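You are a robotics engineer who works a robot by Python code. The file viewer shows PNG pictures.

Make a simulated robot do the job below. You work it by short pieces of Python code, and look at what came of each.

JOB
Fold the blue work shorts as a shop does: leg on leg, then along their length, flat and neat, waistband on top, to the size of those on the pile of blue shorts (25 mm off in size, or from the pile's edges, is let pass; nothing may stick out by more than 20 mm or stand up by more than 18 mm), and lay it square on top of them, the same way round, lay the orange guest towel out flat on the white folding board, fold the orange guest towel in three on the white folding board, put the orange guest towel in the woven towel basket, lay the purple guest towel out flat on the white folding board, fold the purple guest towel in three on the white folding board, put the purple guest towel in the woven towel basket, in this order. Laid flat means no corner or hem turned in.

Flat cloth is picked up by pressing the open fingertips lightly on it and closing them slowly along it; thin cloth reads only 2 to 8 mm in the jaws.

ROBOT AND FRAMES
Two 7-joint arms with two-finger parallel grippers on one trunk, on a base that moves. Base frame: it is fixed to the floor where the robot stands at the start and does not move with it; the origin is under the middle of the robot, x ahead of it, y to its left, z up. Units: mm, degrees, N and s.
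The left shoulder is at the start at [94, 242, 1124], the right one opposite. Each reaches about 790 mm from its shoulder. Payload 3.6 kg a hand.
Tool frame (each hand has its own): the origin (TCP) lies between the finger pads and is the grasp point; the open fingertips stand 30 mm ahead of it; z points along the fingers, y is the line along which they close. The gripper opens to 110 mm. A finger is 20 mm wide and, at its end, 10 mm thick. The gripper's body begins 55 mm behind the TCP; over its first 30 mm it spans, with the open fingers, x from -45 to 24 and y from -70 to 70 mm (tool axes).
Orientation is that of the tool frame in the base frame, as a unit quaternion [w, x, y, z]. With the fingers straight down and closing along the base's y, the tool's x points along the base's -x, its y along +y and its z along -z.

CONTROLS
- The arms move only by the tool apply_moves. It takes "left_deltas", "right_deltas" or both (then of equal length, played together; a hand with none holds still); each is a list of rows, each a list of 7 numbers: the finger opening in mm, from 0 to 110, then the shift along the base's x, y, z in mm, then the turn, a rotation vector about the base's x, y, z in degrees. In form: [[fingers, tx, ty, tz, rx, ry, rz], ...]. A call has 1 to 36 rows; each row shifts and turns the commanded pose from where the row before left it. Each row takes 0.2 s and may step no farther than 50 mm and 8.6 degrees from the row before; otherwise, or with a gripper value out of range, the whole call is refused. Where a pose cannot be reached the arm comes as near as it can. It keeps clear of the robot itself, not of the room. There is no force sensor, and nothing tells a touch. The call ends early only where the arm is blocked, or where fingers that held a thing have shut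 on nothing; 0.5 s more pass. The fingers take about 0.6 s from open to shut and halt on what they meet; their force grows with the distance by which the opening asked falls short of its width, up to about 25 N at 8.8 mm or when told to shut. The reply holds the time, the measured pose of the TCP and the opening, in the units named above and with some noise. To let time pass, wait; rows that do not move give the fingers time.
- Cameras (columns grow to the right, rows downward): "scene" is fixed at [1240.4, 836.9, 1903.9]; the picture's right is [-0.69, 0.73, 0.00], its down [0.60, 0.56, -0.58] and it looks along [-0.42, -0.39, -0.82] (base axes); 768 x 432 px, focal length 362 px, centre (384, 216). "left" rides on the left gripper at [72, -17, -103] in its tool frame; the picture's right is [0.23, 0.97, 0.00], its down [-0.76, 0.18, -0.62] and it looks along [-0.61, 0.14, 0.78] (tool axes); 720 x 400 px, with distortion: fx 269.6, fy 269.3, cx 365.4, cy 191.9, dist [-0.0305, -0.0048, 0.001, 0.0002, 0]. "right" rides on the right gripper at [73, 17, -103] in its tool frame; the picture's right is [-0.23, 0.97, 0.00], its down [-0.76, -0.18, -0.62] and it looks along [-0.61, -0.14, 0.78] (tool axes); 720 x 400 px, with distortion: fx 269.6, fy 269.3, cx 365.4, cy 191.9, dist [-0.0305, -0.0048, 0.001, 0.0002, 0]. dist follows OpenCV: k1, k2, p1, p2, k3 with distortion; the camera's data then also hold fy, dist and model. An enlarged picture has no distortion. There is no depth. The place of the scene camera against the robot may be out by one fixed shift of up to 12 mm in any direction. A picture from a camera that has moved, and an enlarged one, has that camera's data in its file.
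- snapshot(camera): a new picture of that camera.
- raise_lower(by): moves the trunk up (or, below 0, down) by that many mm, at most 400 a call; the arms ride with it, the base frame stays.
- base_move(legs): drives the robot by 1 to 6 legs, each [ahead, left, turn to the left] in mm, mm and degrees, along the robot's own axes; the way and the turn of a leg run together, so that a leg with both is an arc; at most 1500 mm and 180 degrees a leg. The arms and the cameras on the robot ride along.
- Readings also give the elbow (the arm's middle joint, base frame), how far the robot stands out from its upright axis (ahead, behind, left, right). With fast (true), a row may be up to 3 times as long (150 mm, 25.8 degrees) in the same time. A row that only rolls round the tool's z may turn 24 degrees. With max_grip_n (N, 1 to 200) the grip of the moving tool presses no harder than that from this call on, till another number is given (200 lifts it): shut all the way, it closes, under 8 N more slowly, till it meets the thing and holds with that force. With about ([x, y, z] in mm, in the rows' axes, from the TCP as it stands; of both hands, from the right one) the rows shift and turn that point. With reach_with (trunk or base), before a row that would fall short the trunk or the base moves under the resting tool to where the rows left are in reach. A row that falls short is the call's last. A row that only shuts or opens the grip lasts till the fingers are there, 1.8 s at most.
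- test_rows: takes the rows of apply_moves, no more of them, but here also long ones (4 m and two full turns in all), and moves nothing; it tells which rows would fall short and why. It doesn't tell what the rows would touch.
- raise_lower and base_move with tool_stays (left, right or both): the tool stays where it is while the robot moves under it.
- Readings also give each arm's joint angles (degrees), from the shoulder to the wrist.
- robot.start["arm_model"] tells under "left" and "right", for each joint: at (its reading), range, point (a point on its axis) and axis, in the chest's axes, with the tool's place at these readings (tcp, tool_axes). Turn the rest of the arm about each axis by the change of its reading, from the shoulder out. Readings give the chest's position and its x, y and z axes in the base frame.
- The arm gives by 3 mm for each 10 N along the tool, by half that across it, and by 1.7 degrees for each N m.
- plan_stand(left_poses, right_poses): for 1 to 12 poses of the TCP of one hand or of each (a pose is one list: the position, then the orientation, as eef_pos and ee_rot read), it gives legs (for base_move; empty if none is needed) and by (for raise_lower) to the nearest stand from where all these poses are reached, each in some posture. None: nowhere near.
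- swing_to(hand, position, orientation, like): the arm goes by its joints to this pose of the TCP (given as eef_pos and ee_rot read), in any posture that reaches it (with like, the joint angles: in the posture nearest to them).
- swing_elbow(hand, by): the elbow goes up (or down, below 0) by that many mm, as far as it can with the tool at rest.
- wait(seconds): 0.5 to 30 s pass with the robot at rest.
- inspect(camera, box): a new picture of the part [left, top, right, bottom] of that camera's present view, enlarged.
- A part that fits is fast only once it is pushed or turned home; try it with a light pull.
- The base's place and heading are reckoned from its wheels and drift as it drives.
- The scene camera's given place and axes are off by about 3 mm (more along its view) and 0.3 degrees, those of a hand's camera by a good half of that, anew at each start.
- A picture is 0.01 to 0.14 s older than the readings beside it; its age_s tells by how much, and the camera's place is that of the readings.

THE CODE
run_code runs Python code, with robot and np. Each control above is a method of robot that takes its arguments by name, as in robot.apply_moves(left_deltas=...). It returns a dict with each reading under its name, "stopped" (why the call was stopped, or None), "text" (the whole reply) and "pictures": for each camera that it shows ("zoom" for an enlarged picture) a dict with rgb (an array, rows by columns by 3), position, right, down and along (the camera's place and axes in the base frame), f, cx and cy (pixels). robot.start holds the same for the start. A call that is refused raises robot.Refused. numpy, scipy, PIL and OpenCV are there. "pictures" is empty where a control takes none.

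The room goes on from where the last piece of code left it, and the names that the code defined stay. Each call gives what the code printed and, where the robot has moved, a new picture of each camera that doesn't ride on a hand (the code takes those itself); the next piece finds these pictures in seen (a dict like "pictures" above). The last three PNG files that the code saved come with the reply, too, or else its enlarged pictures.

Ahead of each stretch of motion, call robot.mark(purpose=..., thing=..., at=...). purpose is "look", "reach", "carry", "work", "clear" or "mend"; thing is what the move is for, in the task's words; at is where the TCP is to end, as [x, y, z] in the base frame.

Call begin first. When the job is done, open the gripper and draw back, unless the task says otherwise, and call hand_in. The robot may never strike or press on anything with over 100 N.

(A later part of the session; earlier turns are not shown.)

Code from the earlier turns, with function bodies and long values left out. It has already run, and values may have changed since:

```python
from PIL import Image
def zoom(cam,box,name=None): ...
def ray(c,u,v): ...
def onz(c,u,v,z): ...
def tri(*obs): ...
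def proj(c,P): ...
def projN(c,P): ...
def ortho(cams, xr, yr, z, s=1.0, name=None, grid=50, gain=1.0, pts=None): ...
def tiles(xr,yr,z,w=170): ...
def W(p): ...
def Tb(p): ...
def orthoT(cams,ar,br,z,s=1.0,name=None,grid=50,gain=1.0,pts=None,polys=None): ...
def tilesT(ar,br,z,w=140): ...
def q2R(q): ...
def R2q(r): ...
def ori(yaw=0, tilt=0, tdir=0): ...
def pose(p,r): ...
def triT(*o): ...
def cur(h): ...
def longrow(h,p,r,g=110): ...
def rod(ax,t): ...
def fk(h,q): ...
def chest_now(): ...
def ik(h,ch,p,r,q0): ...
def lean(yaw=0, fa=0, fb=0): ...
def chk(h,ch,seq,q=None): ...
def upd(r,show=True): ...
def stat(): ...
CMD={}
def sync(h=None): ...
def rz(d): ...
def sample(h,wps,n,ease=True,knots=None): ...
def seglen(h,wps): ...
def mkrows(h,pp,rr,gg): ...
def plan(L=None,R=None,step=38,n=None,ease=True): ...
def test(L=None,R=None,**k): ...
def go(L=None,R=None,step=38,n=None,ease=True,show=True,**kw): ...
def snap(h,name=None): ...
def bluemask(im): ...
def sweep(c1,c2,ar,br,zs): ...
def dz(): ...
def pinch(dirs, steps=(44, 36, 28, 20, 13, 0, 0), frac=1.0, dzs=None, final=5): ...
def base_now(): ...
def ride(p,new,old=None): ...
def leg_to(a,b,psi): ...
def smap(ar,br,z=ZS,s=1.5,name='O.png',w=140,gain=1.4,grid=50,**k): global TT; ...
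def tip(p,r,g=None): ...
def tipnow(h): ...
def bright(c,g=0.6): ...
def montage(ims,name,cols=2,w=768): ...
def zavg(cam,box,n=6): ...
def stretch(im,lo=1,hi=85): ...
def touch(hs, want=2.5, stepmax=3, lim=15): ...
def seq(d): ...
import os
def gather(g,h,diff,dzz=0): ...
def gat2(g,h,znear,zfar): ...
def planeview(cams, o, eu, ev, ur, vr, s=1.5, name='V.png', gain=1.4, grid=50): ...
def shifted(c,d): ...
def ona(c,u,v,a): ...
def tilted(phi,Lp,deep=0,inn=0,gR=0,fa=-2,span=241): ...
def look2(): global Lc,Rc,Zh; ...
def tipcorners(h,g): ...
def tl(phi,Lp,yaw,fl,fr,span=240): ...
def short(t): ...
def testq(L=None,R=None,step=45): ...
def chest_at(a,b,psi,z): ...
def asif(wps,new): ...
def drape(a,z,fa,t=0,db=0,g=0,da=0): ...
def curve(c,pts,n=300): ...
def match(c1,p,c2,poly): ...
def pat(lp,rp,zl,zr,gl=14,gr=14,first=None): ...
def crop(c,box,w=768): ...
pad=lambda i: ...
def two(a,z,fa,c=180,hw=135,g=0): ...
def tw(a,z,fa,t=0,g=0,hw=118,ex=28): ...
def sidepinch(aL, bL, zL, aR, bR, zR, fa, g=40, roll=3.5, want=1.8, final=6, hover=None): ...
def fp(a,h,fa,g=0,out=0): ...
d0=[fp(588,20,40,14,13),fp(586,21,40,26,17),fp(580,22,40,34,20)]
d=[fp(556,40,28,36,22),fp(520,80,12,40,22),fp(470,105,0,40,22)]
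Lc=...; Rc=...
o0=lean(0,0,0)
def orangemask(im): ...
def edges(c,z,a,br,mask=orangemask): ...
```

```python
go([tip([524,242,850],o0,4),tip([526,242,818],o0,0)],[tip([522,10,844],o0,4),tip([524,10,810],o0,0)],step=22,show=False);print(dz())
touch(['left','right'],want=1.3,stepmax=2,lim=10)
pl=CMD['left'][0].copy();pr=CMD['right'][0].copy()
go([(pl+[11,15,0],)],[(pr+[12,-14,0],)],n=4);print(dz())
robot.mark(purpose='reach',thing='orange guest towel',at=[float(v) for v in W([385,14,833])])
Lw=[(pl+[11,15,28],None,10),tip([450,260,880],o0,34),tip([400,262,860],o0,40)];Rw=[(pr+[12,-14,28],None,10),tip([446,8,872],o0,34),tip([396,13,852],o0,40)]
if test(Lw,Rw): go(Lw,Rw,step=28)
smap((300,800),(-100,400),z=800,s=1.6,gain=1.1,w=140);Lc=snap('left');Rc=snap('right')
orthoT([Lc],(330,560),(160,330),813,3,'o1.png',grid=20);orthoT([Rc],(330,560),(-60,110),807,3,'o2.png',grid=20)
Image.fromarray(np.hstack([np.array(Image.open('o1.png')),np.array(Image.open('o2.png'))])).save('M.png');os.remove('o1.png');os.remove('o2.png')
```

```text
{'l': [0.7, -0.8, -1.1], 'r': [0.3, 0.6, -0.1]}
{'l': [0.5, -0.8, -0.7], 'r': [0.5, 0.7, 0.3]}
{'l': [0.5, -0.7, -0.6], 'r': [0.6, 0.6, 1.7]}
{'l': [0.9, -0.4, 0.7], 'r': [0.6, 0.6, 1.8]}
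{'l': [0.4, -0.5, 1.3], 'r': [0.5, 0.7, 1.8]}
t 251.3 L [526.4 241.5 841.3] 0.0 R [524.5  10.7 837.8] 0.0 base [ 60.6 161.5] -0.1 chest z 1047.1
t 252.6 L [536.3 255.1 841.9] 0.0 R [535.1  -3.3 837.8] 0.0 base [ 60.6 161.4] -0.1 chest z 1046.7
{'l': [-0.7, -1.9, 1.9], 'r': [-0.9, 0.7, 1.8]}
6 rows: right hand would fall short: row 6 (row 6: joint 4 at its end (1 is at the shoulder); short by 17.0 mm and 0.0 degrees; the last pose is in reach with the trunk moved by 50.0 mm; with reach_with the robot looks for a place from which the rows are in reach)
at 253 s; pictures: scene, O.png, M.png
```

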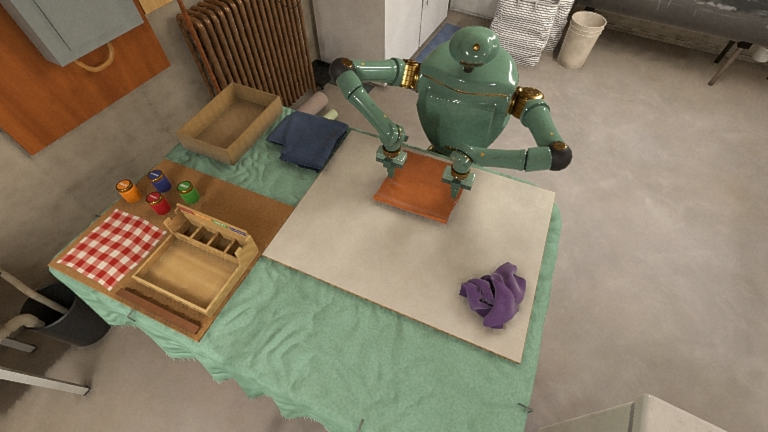

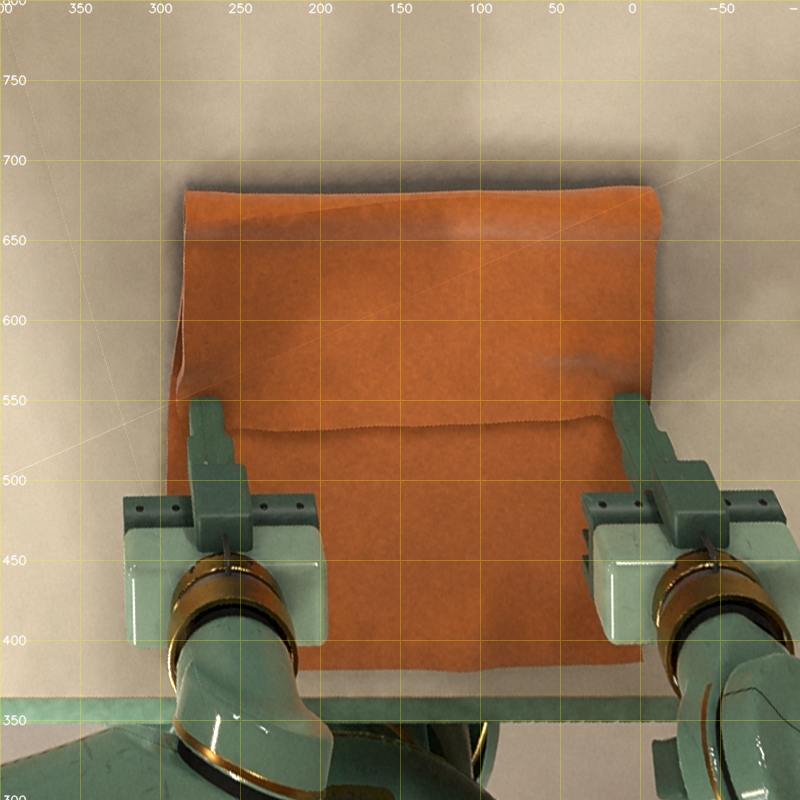

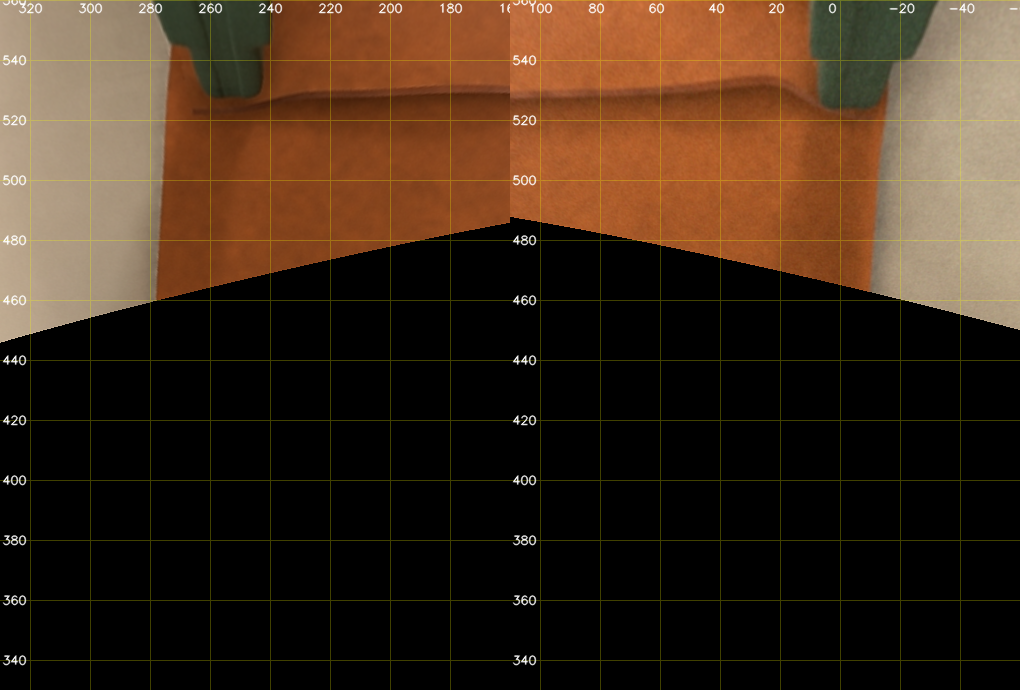

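```python
r=upd(robot.raise_lower(by=70));sync()
o6=lean(0,6,0)
Lw=[tip([392,262,850],o6,40)];Rw=[tip([388,12,843],o6,40)]
if test(Lw,Rw): go(Lw,Rw,step=30)
Lc=snap('left');Rc=snap('right')
orthoT([Lc],(320,500),(170,340),810,3,'o1.png',grid=20);orthoT([Rc],(320,500),(-60,110),806,3,'o2.png',grid=20)
Image.fromarray(np.hstack([np.array(Image.open('o1.png')),np.array(Image.open('o2.png'))])).save('M.png');os.remove('o1.png');os.remove('o2.png')
```

```text
t 254.0 L [537.7 256.2 907.7] 0.0 R [536.7  -3.8 904.3] 0.0 base [ 60.6 161.5] -0.1 chest z 1117.6
5 rows: right hand would fall short: row 5 (row 5: joint 4 at its end (1 is at the shoulder); short by 15.0 mm and 1.0 degrees; the last pose is in reach with the trunk moved by 50.0 mm; with reach_with the robot looks for a place from which the rows are in reach)
at 254 s; pictures: scene, M.png
```

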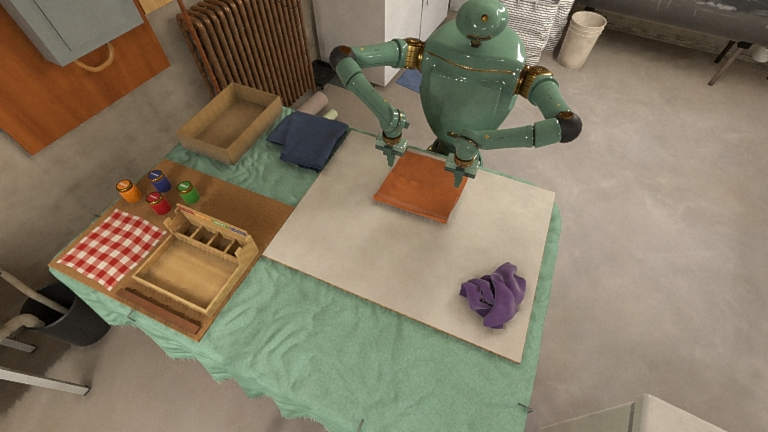

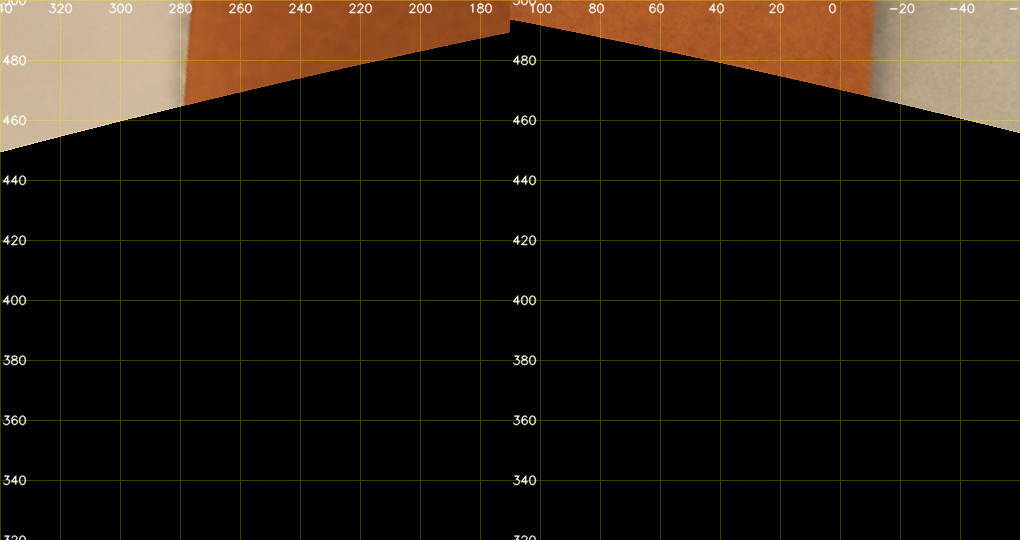

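```python
Lw=[tip([392,262,845],o0,40)];Rw=[tip([388,12,838],o0,40)]
if test(Lw+[tip([390,262,810],o0,40)],Rw+[tip([386,12,803],o0,40)]): go(Lw,Rw,step=30)
Lc=snap('left');Rc=snap('right')
orthoT([Lc],(320,500),(170,340),810,3,'o1.png',grid=20);orthoT([Rc],(320,500),(-60,110),806,3,'o2.png',grid=20)
Image.fromarray(np.hstack([np.array(Image.open('o1.png')),np.array(Image.open('o2.png'))])).save('M.png');os.remove('o1.png');os.remove('o2.png')
```

```text
6 rows: every row is in reach
t 255.7 L [391.7 262.6 876.5] 40.0 R [387.6  11.7 869.5] 40.0 base [ 60.6 161.5] -0.1 chest z 1117.6
at 256 s; pictures: scene, M.png
```

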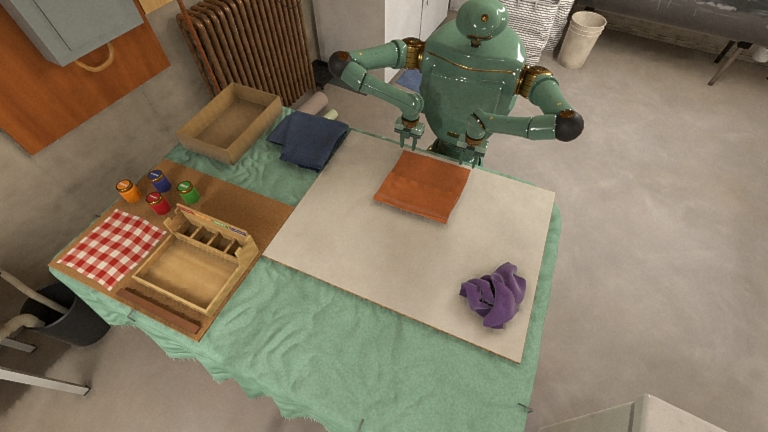

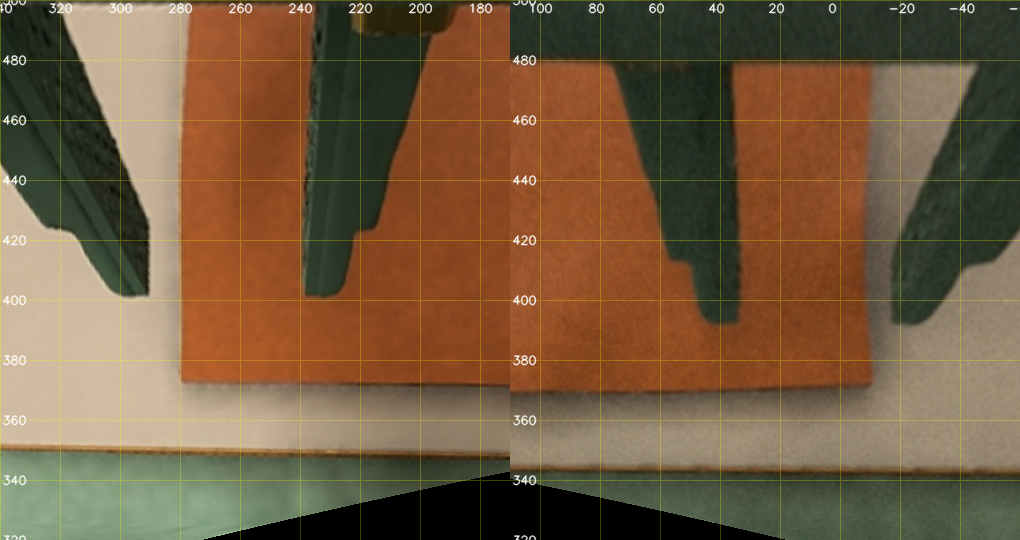

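```python
sidepinch(385,282,807,384,-12,802,0,g=34,want=1.6)
print(tipnow('left'),tipnow('right'))
montage([bright(snap('left'),.9),bright(snap('right'),.9)],'M.png')
```

```text
2 rows: every row is in reach
{'l': [-1.0, 0.5, 2.2], 'r': [-0.7, -0.1, 3.2]}
{'l': [-0.9, 0.6, 2.1], 'r': [-0.6, -0.0, 1.9]}
t 256.8 L [384.1 267.4 839. ] 33.9 R [383.4   3.1 835.4] 33.9 base [ 60.6 161.5] -0.1 chest z 1117.6
t 258.3 L [384.7 253.5 838.7] 0.0 R [383.4  17.3 835.9] 3.1 base [ 60.6 161.5] -0.1 chest z 1117.8
{'l': [-0.3, 0.7, 1.8], 'r': [-0.6, 0.2, 2.4]} 0.0 1.5559560473440115
[384.8 251.9 808.7] [383.5  19.3 806. ]
at 258 s; pictures: scene, M.png
```

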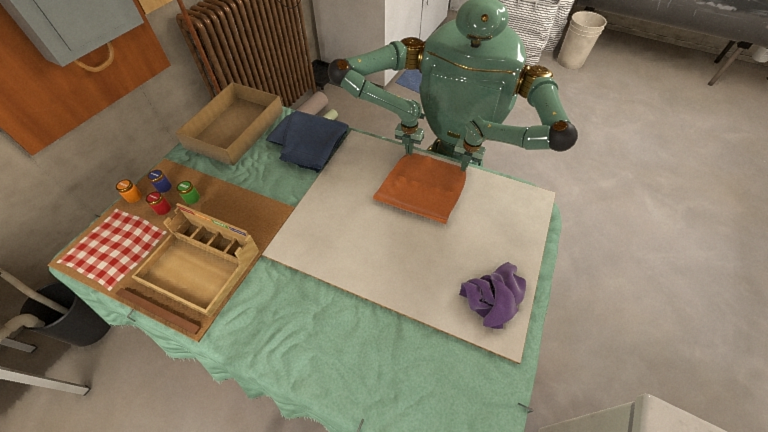

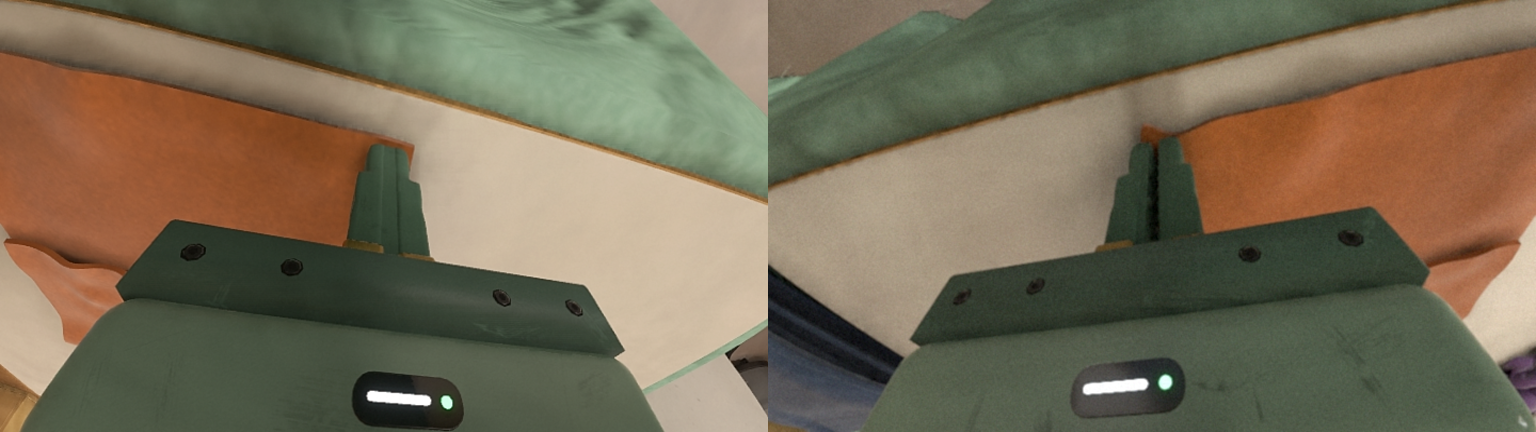

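```python
robot.mark(purpose='mend',thing='orange guest towel',at=[float(v) for v in W([385,10,835])])
go([tip([385,254,818],lean(0,0,-5),16),tip([385,258,838],lean(0,0,-5),48)],[tip([384,16,814],lean(0,0,5),20),tip([384,12,833],lean(0,0,5),48)],n=4)
Lc=snap('left');Rc=snap('right')
orthoT([Lc],(320,500),(170,340),810,3,'o1.png',grid=20);orthoT([Rc],(320,500),(-60,110),806,3,'o2.png',grid=20)
Image.fromarray(np.hstack([np.array(Image.open('o1.png')),np.array(Image.open('o2.png'))])).save('M.png');os.remove('o1.png');os.remove('o2.png')
smap((300,800),(-100,400),z=800,s=1.6,gain=1.1,w=140);
```

```text
t 259.6 L [384.6 260.4 870.1] 47.9 R [384.7  10.  864.1] 48.2 base [ 60.6 161.5] -0.1 chest z 1117.8
at 260 s; pictures: scene, M.png, O.png
```

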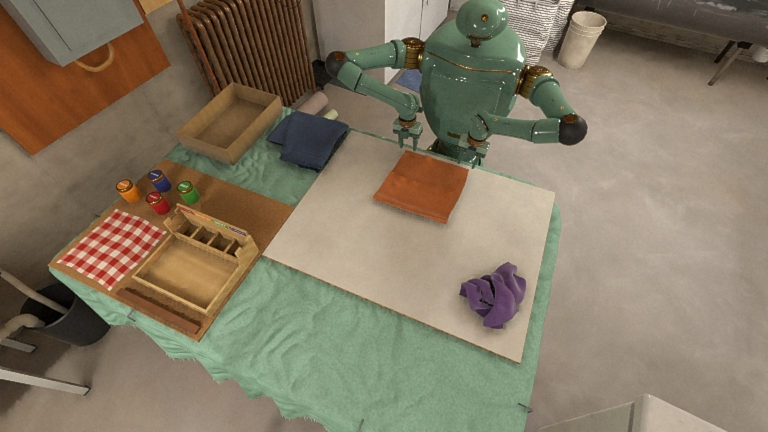

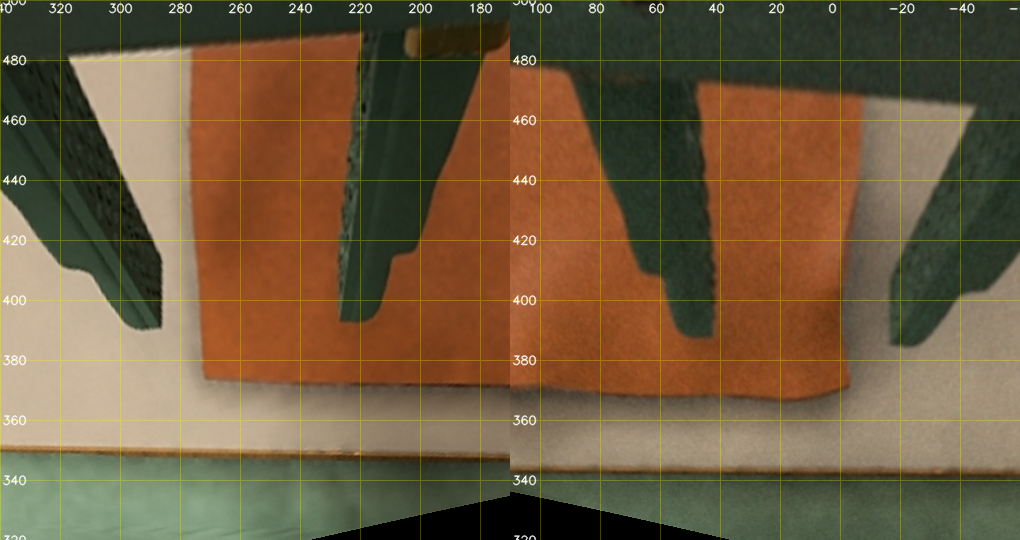

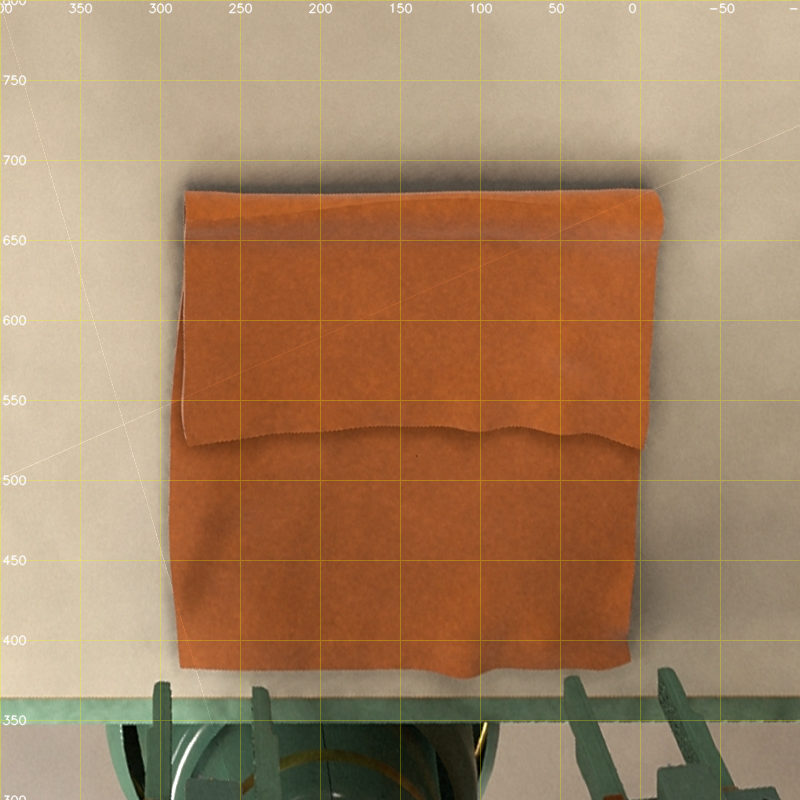

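```python
robot.mark(purpose='reach',thing='orange guest towel',at=[float(v) for v in W([386,25,835])])
def sidepinch(aL,bL,zL,aR,bR,zR,fa,g=40,roll=3.5,want=1.8,final=6,frac=1.0,up=22,hands=('left','right')):
    def P(gg,zo=0):
        gi=max(gg,final);s=frac*(g-gi)/2
        return {'left':tip([aL,bL-g/2-s,zL+zo],lean(0,fa,-roll),gg),'right':tip([aR,bR+g/2+s,zR+zo],lean(0,fa,roll),gg)}
    ws=([P(g,up)] if up else [])+[P(g,0)]
    LR=[[w[h] for w in ws] if h in hands else None for h in('left','right')]
    assert test(*LR)
    go(*LR,step=22,show=False);print(dz())
    touch(list(hands),want=want,stepmax=2,lim=10)
    off={h:CMD[h][0][2]-ws[-1][h][0][2] for h in hands}
    gs=[x for x in np.arange(g-6,12,-6)]+[0,0];w=[P(x) for x in gs]
    seq({h:[(x[h][0]+[0,0,off[h]],x[h][1],x[h][2]) for x in w] for h in hands});print(dz(),off)
sidepinch(386,268,807,384,2,804,0,g=46,roll=1,want=2.6,frac=0.7,up=0)
print(tipnow('left'),tipnow('right'))
montage([bright(snap('left'),.9),bright(snap('right'),.9)],'M.png')
```

```text
1 rows: every row is in reach
{'l': [-0.1, -0.1, 2.1], 'r': [-0.6, -0.5, 1.9]}
t 260.6 L [385.9 245.4 839.1] 45.1 R [383.4  24.  835.9] 45.1 base [ 60.6 161.5] -0.1 chest z 1116.3
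t 262.8 L [385.9 231.7 839. ] 6.4 R [383.7  38.6 836.1] 7.6 base [ 60.6 161.5] -0.1 chest z 1116.3
{'l': [-0.1, 0.2, 2.0], 'r': [-0.3, 0.2, 2.1]} {'left': np.float64(0.0), 'right': np.float64(0.0)}
[385.8 231.3 809. ] [383.8  39.1 806.1]
at 263 s; pictures: scene, M.png
```

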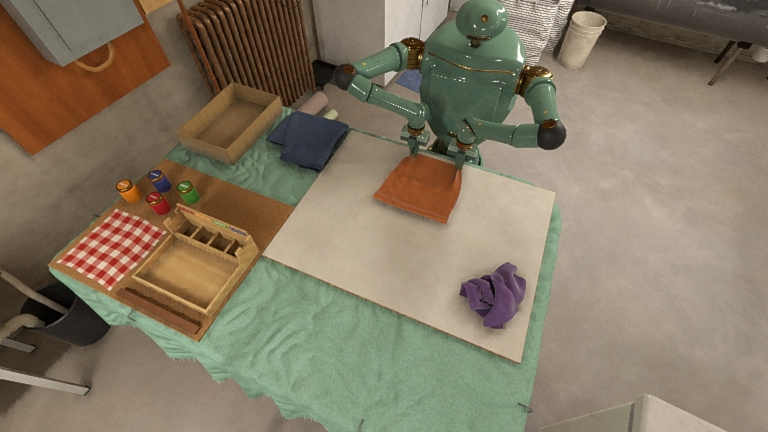

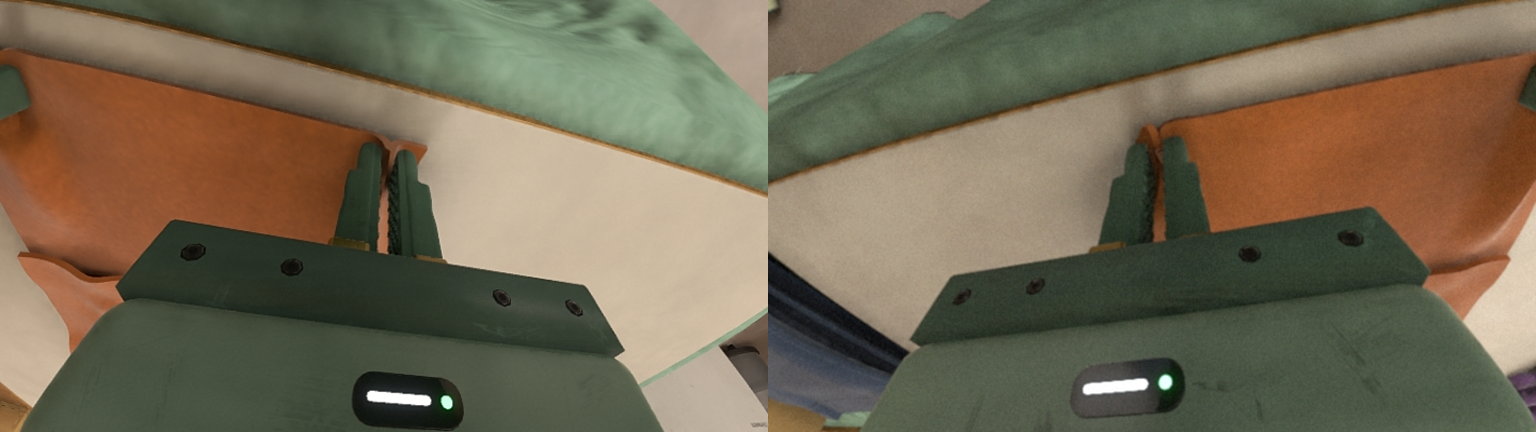

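```python
robot.mark(purpose='work',thing='orange guest towel',at=[float(v) for v in W([605,22,855])])
def fp2(a,h,fa,g=0,out=0,sh=0): return tip([a,231+out+sh,808+h],lean(0,fa,-1),g),tip([a-2,39-out+sh,805+h],lean(0,fa,1),g)
d=[fp2(400,42,0,0,5),fp2(445,95,-4,0,9,-2),fp2(503,116,-12,0,10,-4),fp2(545,78,-20,0,10,-6),fp2(578,46,-25,0,10,-8),fp2(596,27,-27,0,10,-8)]
if test([x[0] for x in d],[x[1] for x in d],step=20):
    go([x[0] for x in d],[x[1] for x in d],step=20);print(dz())
    smap((400,800),(-100,400),z=803,s=1.6,gain=1.1,w=140);Lc=snap('left');Rc=snap('right');montage([bright(Lc,.9),bright(Rc,.9),zoom('scene',[360,135,490,245])['rgb']],'M.png')
```

```text
16 rows: right hand would fall short: row 15, 16 (row 15: joint 7 at its end (1 is at the shoulder); short by 4.0 mm and 0.0 degrees; another posture of the arm reaches the last pose; with reach_with the robot looks for a place from which the rows are in reach)
at 263 s; pictures: scene
```

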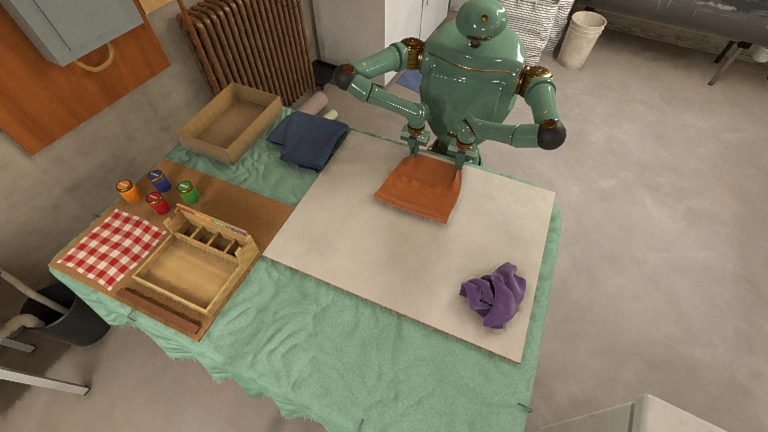

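```python
d=[fp2(400,42,0,0,5),fp2(445,95,-4,0,9,-2),fp2(503,116,-11,0,10,-4),fp2(545,78,-17,0,10,-6),fp2(578,46,-20,0,10,-8),fp2(596,27,-21,0,10,-8)]
if test([x[0] for x in d],[x[1] for x in d],step=20):
    go([x[0] for x in d],[x[1] for x in d],step=20);print(dz())
    smap((400,800),(-100,400),z=803,s=1.6,gain=1.1,w=140);Lc=snap('left');Rc=snap('right');montage([bright(Lc,.9),bright(Rc,.9),zoom('scene',[360,135,490,245])['rgb']],'M.png')
```

```text
16 rows: every row is in reach
t 266.4 L [606.1 228.8 865. ] 5.6 R [603.6  25.1 862.3] 7.0 base [ 60.6 161.5] -0.1 chest z 1116.3
{'l': [-0.7, -4.7, 2.0], 'r': [-1.1, 4.6, 2.3]}
at 266 s; pictures: scene, O.png, M.png
```

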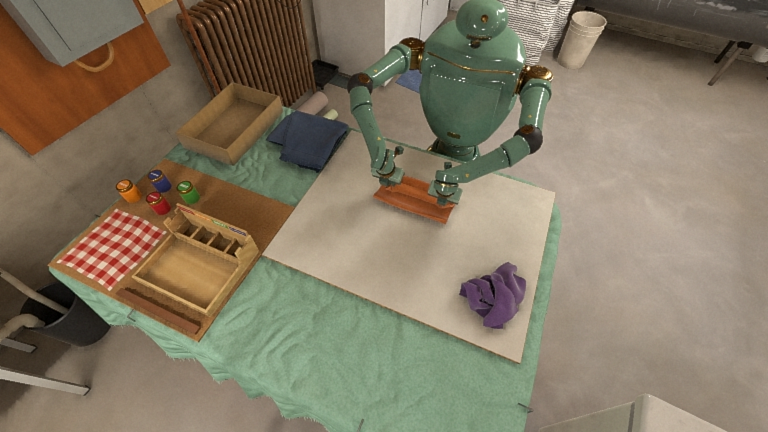

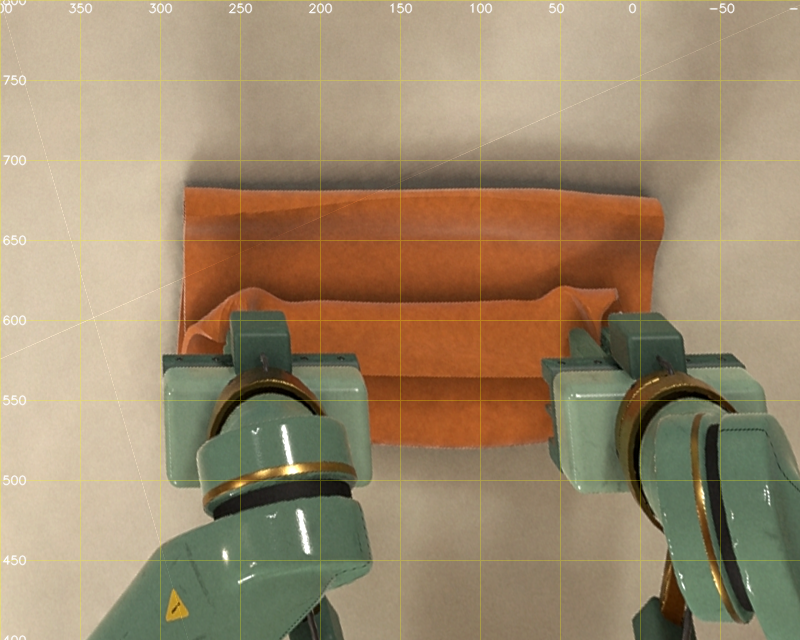

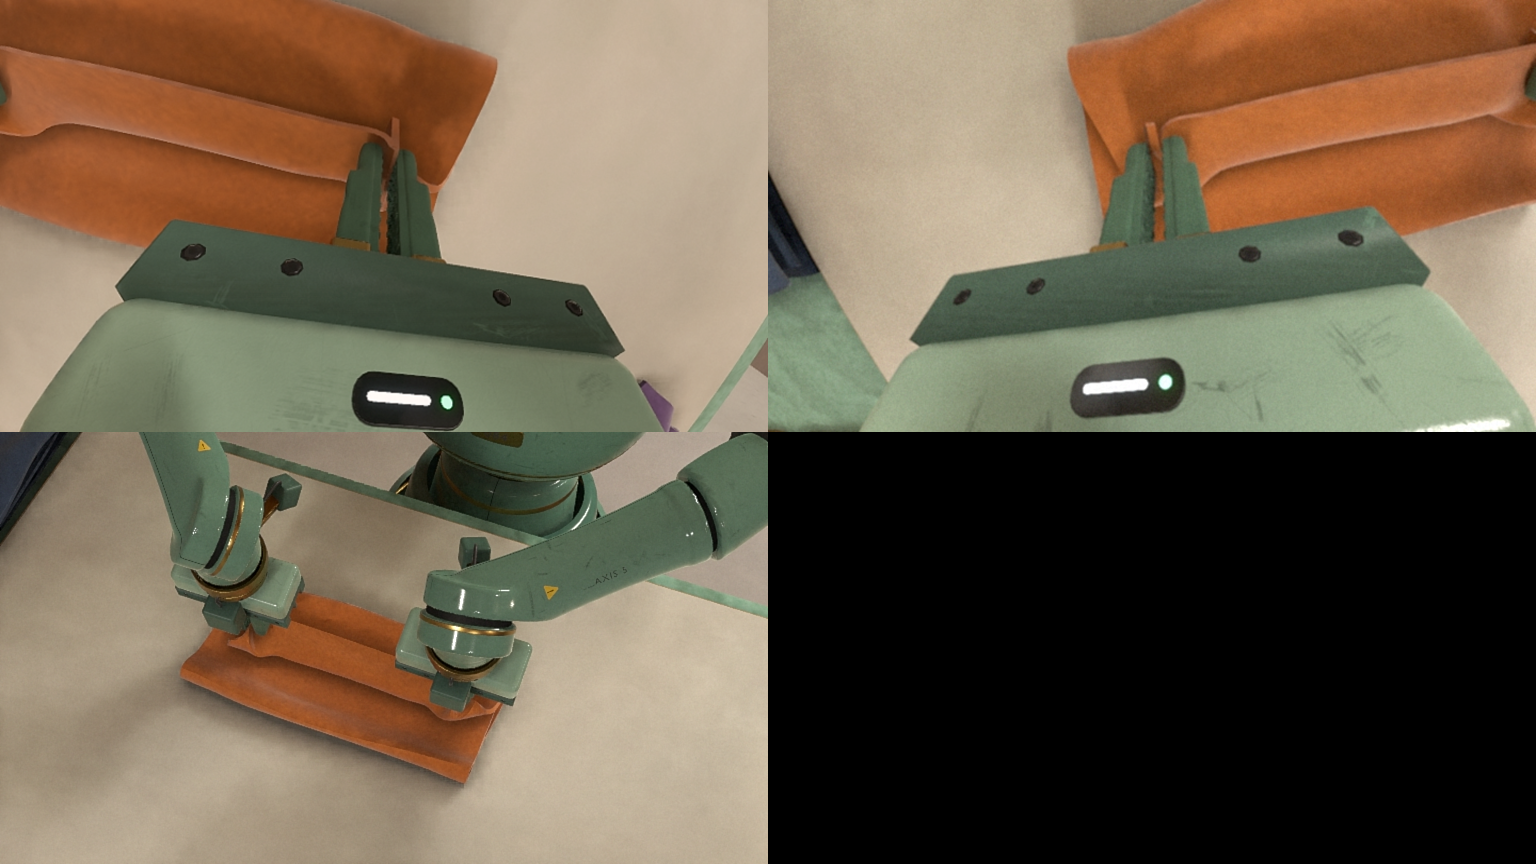

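```python
print(stat())
print(CMD)
```

```text
t 266.4 L [606.1 228.8 865. ] 5.6 R [603.6  25.1 862.3] 7.0 base [ 60.6 161.5] -0.1 chest z 1116.3
None
{'left': [array([606.8, 233.5, 863. ]), Rotation.from_matrix(array([[-0.9, -0.3, -0.3],
                            [-0.3,  0.9, -0.1],
                            [ 0.4, -0. , -0.9]])), 0.0], 'right': [array([604.8,  20.5, 860. ]), Rotation.from_matrix(array([[-0.9, -0.3, -0.3],
                            [-0.3,  0.9, -0.1],
                            [ 0.4,  0. , -0.9]])), 0.0]}
at 266 s; pictures: none, as the robot has not moved
```

```python
l=snap('left');r=snap('right');s=snap('scene','S.png')
montage([l['rgb'],r['rgb']],'M.png')
smap((400,800),(-100,400),z=800,s=2)
```

```text
at 266 s; pictures: S.png, M.png, O.png
```

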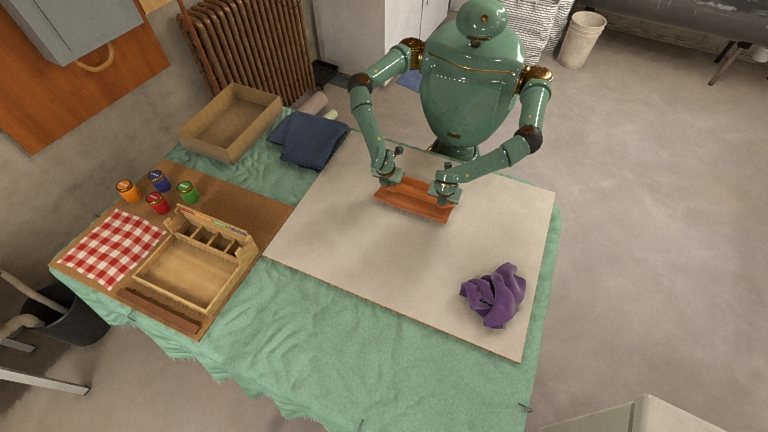

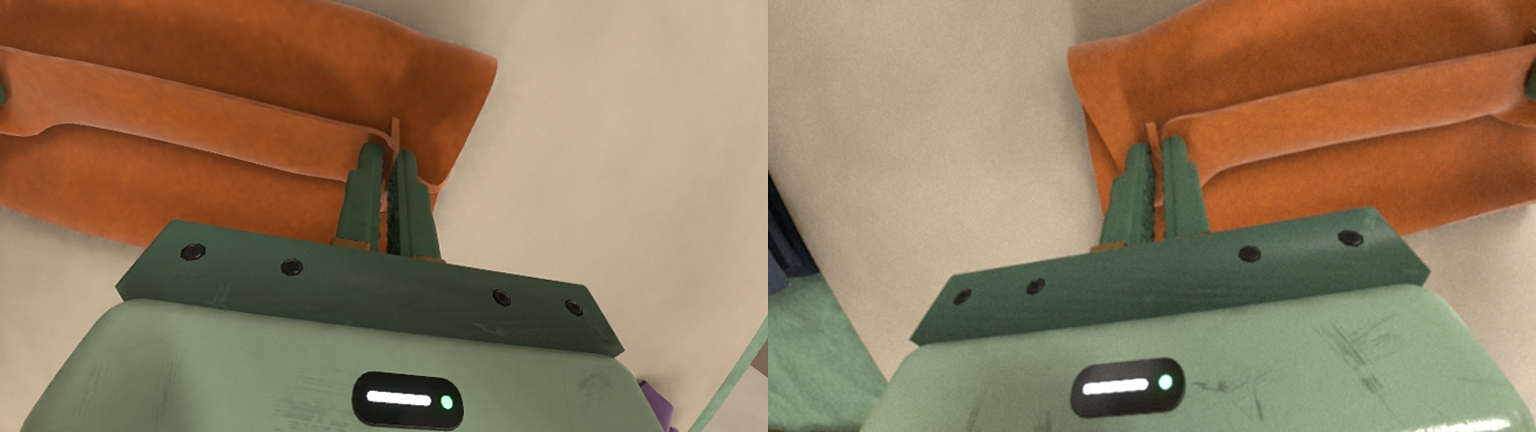

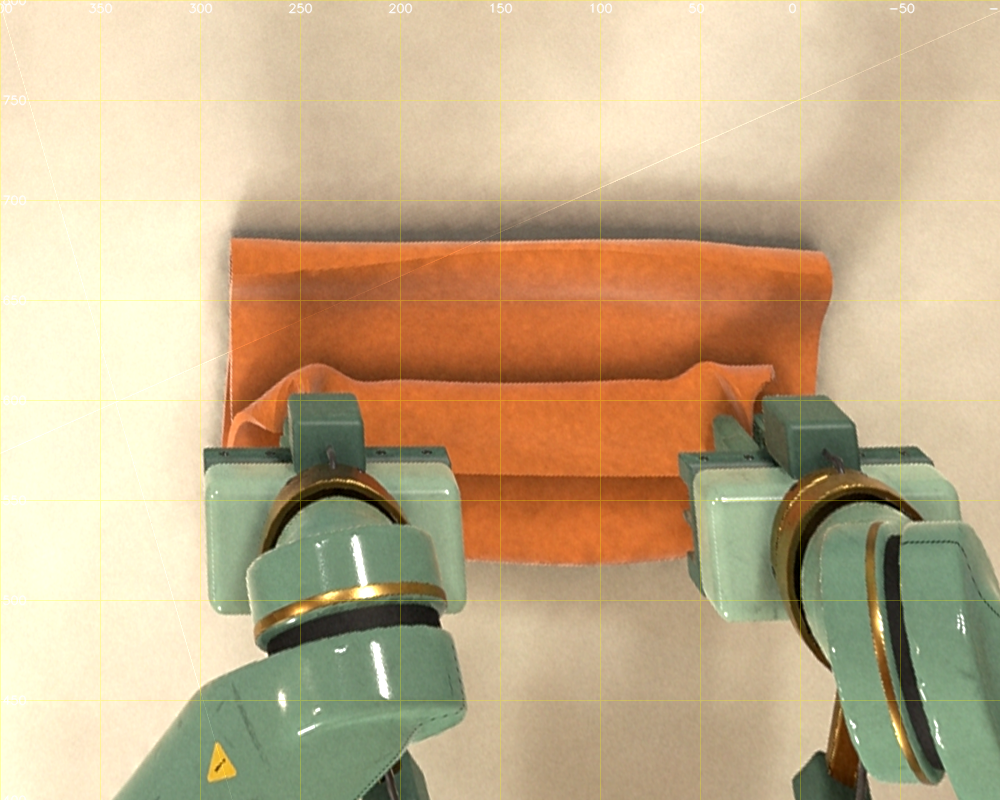

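```python
robot.mark(purpose='clear',thing='orange guest towel',at=W([690,230,900]).tolist())
w=[fp2(598,27,-21,14,7,-8),fp2(601,27,-21,26,6,-8),fp2(606,28,-20,34,6,-8),fp2(630,32,-14,34,7,-8),fp2(660,42,-6,34,8,-8),fp2(690,62,2,34,8,-8)]
print(test([x[0] for x in w],[x[1] for x in w],step=20))
seq({'left':[x[0] for x in w[:3]],'right':[x[1] for x in w[:3]]})
go([x[0] for x in w[3:]],[x[1] for x in w[3:]],step=20)
l=snap('left');r=snap('right')
montage([l['rgb'],r['rgb']],'M.png')
smap((400,800),(-100,400),z=800,s=2)
```

```text
8 rows: every row is in reach
True
t 267.5 L [616.4 230.1 864.5] 33.6 R [613.6  24.4 862. ] 33.9 base [ 60.6 161.5] -0.1 chest z 1116.2
t 270.1 L [689.2 232.3 901.5] 33.6 R [686.8  22.3 897.9] 33.9 base [ 60.6 161.5] -0.1 chest z 1116.2
at 270 s; pictures: scene, M.png, O.png
```

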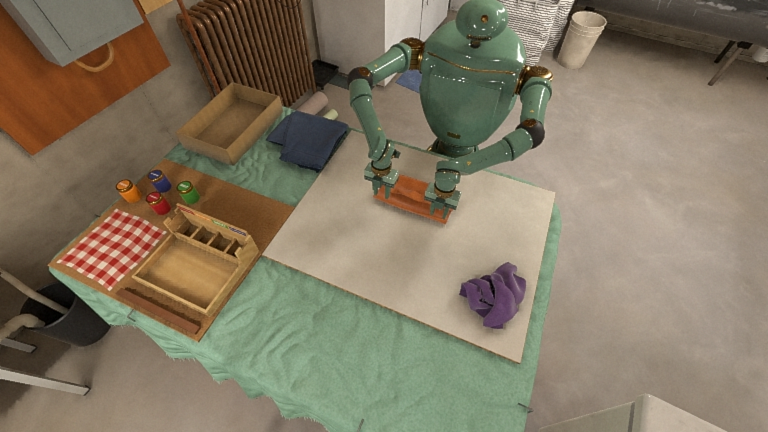

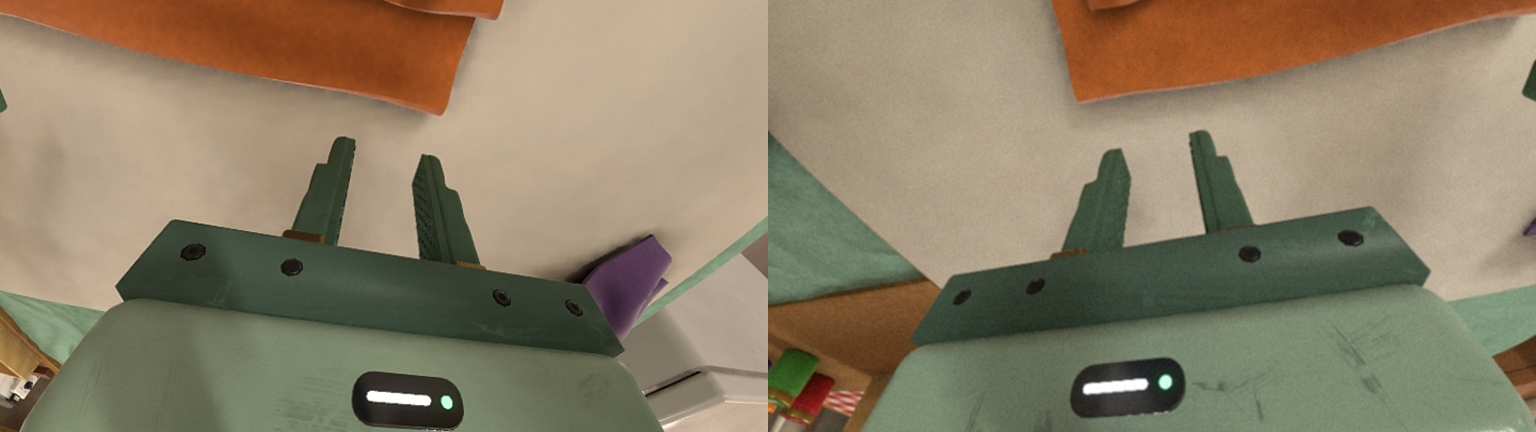

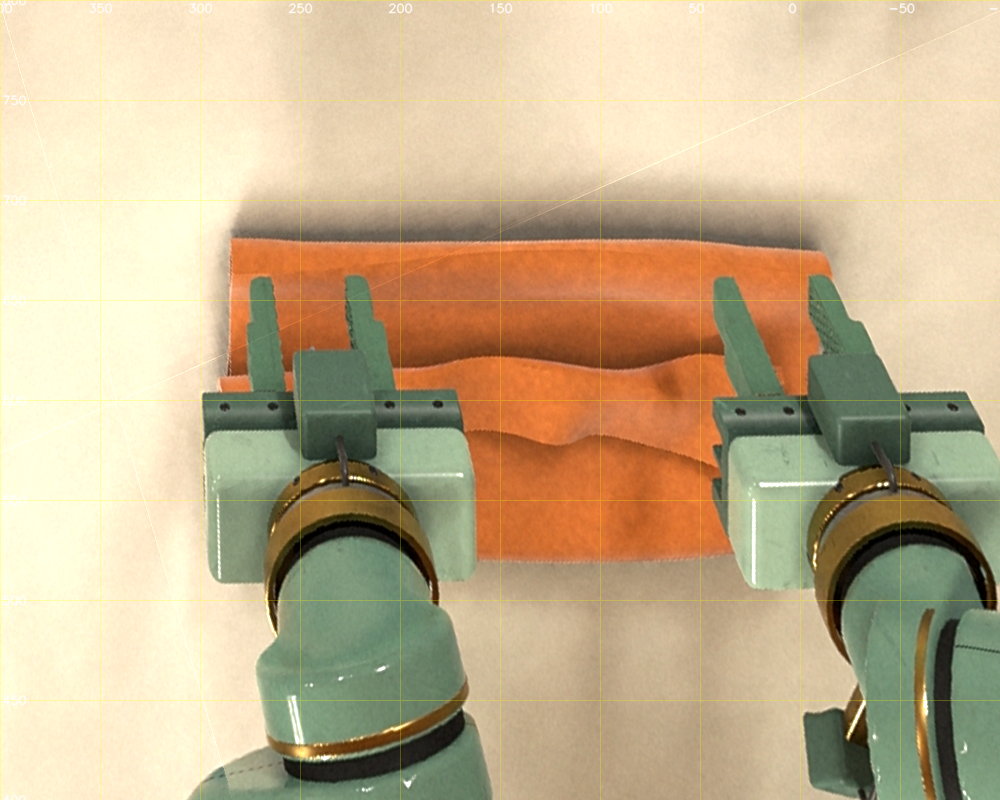

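```python
z=zoom('scene',(360,160,480,235),'Z.png')
robot.mark(purpose='mend',thing='orange guest towel',at=W([545,230,885]).tolist())
w=[fp2(610,62,0,50,-8,-8),fp2(540,48,0,60,-15,-8)]
if test([x[0] for x in w],[x[1] for x in w],step=30):
    go([x[0] for x in w],[x[1] for x in w],step=30)
l=snap('left');r=snap('right')
montage([l['rgb'],r['rgb']],'M.png')
smap((400,800),(-100,400),z=805,s=2)
```

```text
6 rows: every row is in reach
t 271.9 L [539.7 208.5 886.9] 60.5 R [537.3  45.1 883.7] 59.9 base [ 60.6 161.5] -0.1 chest z 1116.5
at 272 s; pictures: scene, Z.png, M.png, O.png
```

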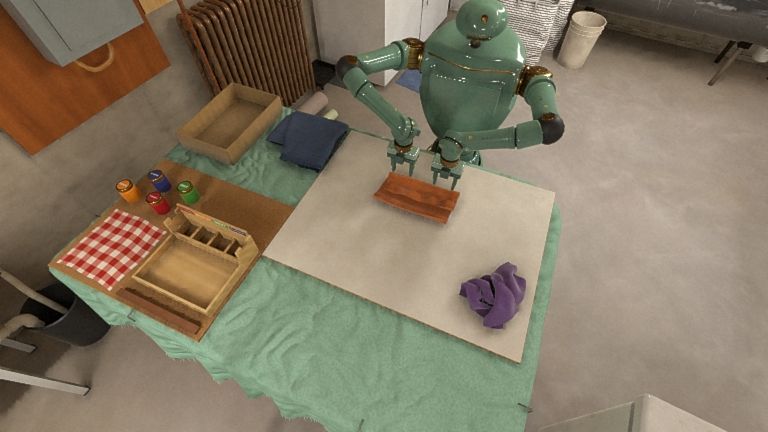

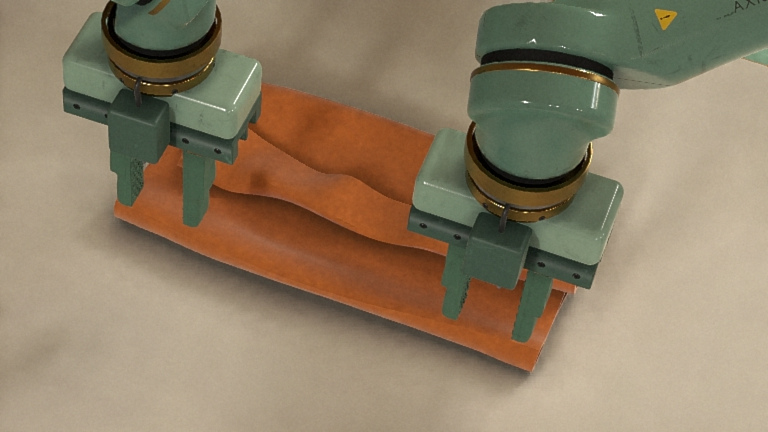

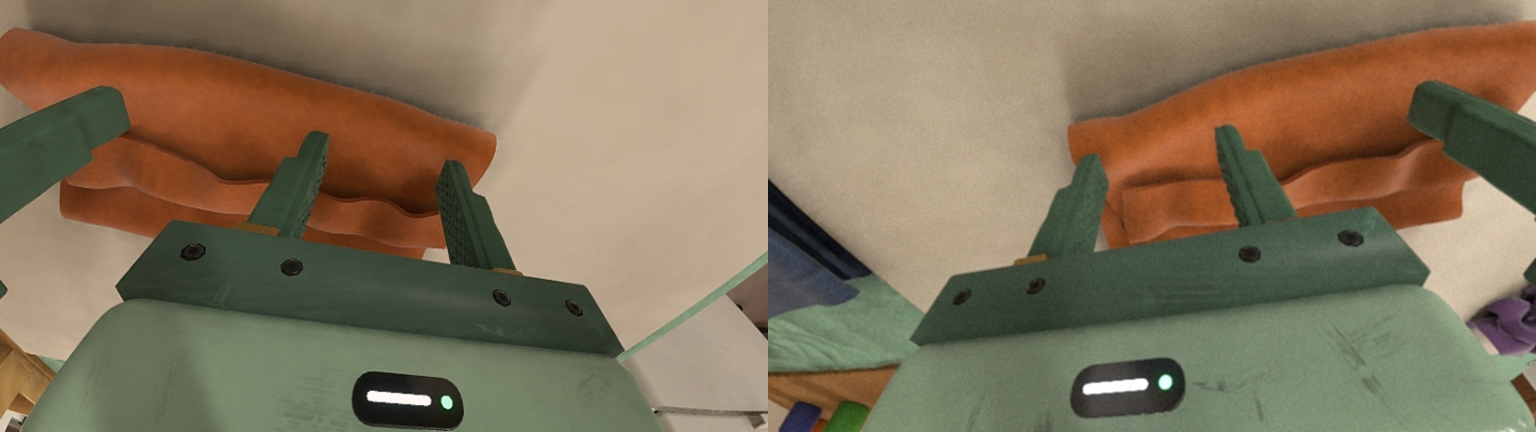

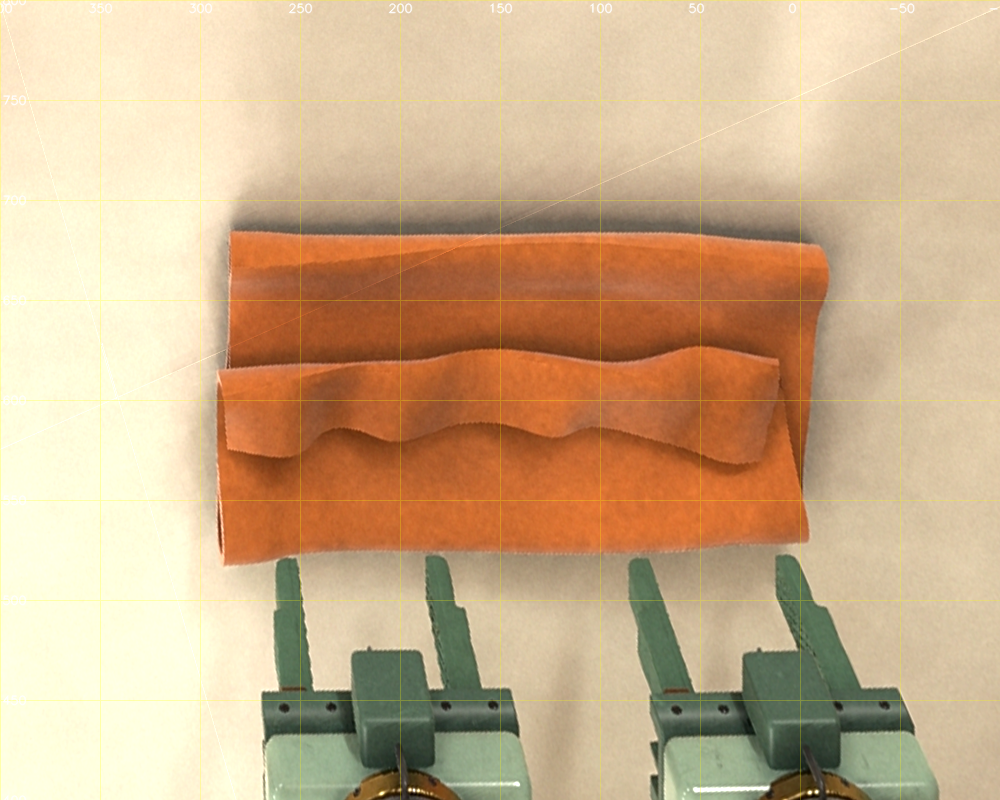

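```python
robot.mark(purpose='work',thing='orange guest towel',at=W([670,215,855]).tolist())
def cw(a,h,fa,bl,br,g=60): return tip([a,bl,808+h],lean(0,fa,0),g),tip([a-2,br,805+h],lean(0,fa,0),g)
w=[cw(542,13,8,208,52),cw(580,12,8,209,50),cw(625,12,4,211,45),cw(665,12,0,213,38)]
if test([x[0] for x in w],[x[1] for x in w],step=16):
    go([w[0][0]],[w[0][1]],step=20);print(dz())
    go([x[0] for x in w[1:]],[x[1] for x in w[1:]],step=16);print(dz())
l=snap('left');r=snap('right')
montage([l['rgb'],r['rgb']],'M.png')
smap((400,800),(-100,400),z=805,s=2)
```

```text
11 rows: every row is in reach
t 273.4 L [537.3 208.6 852. ] 59.4 R [535.1  51.9 849. ] 59.9 base [ 60.6 161.5] -0.1 chest z 1117.4
{'l': [-0.5, 0.6, 1.3], 'r': [-0.7, -0.1, 1.3]}
t 275.7 L [664.5 213.1 851.4] 59.4 R [661.9  38.5 848.1] 59.9 base [ 60.6 161.5] -0.1 chest z 1117.4
{'l': [-0.5, 0.1, 1.4], 'r': [-1.1, 0.5, 1.1]}
at 276 s; pictures: scene, M.png, O.png
```

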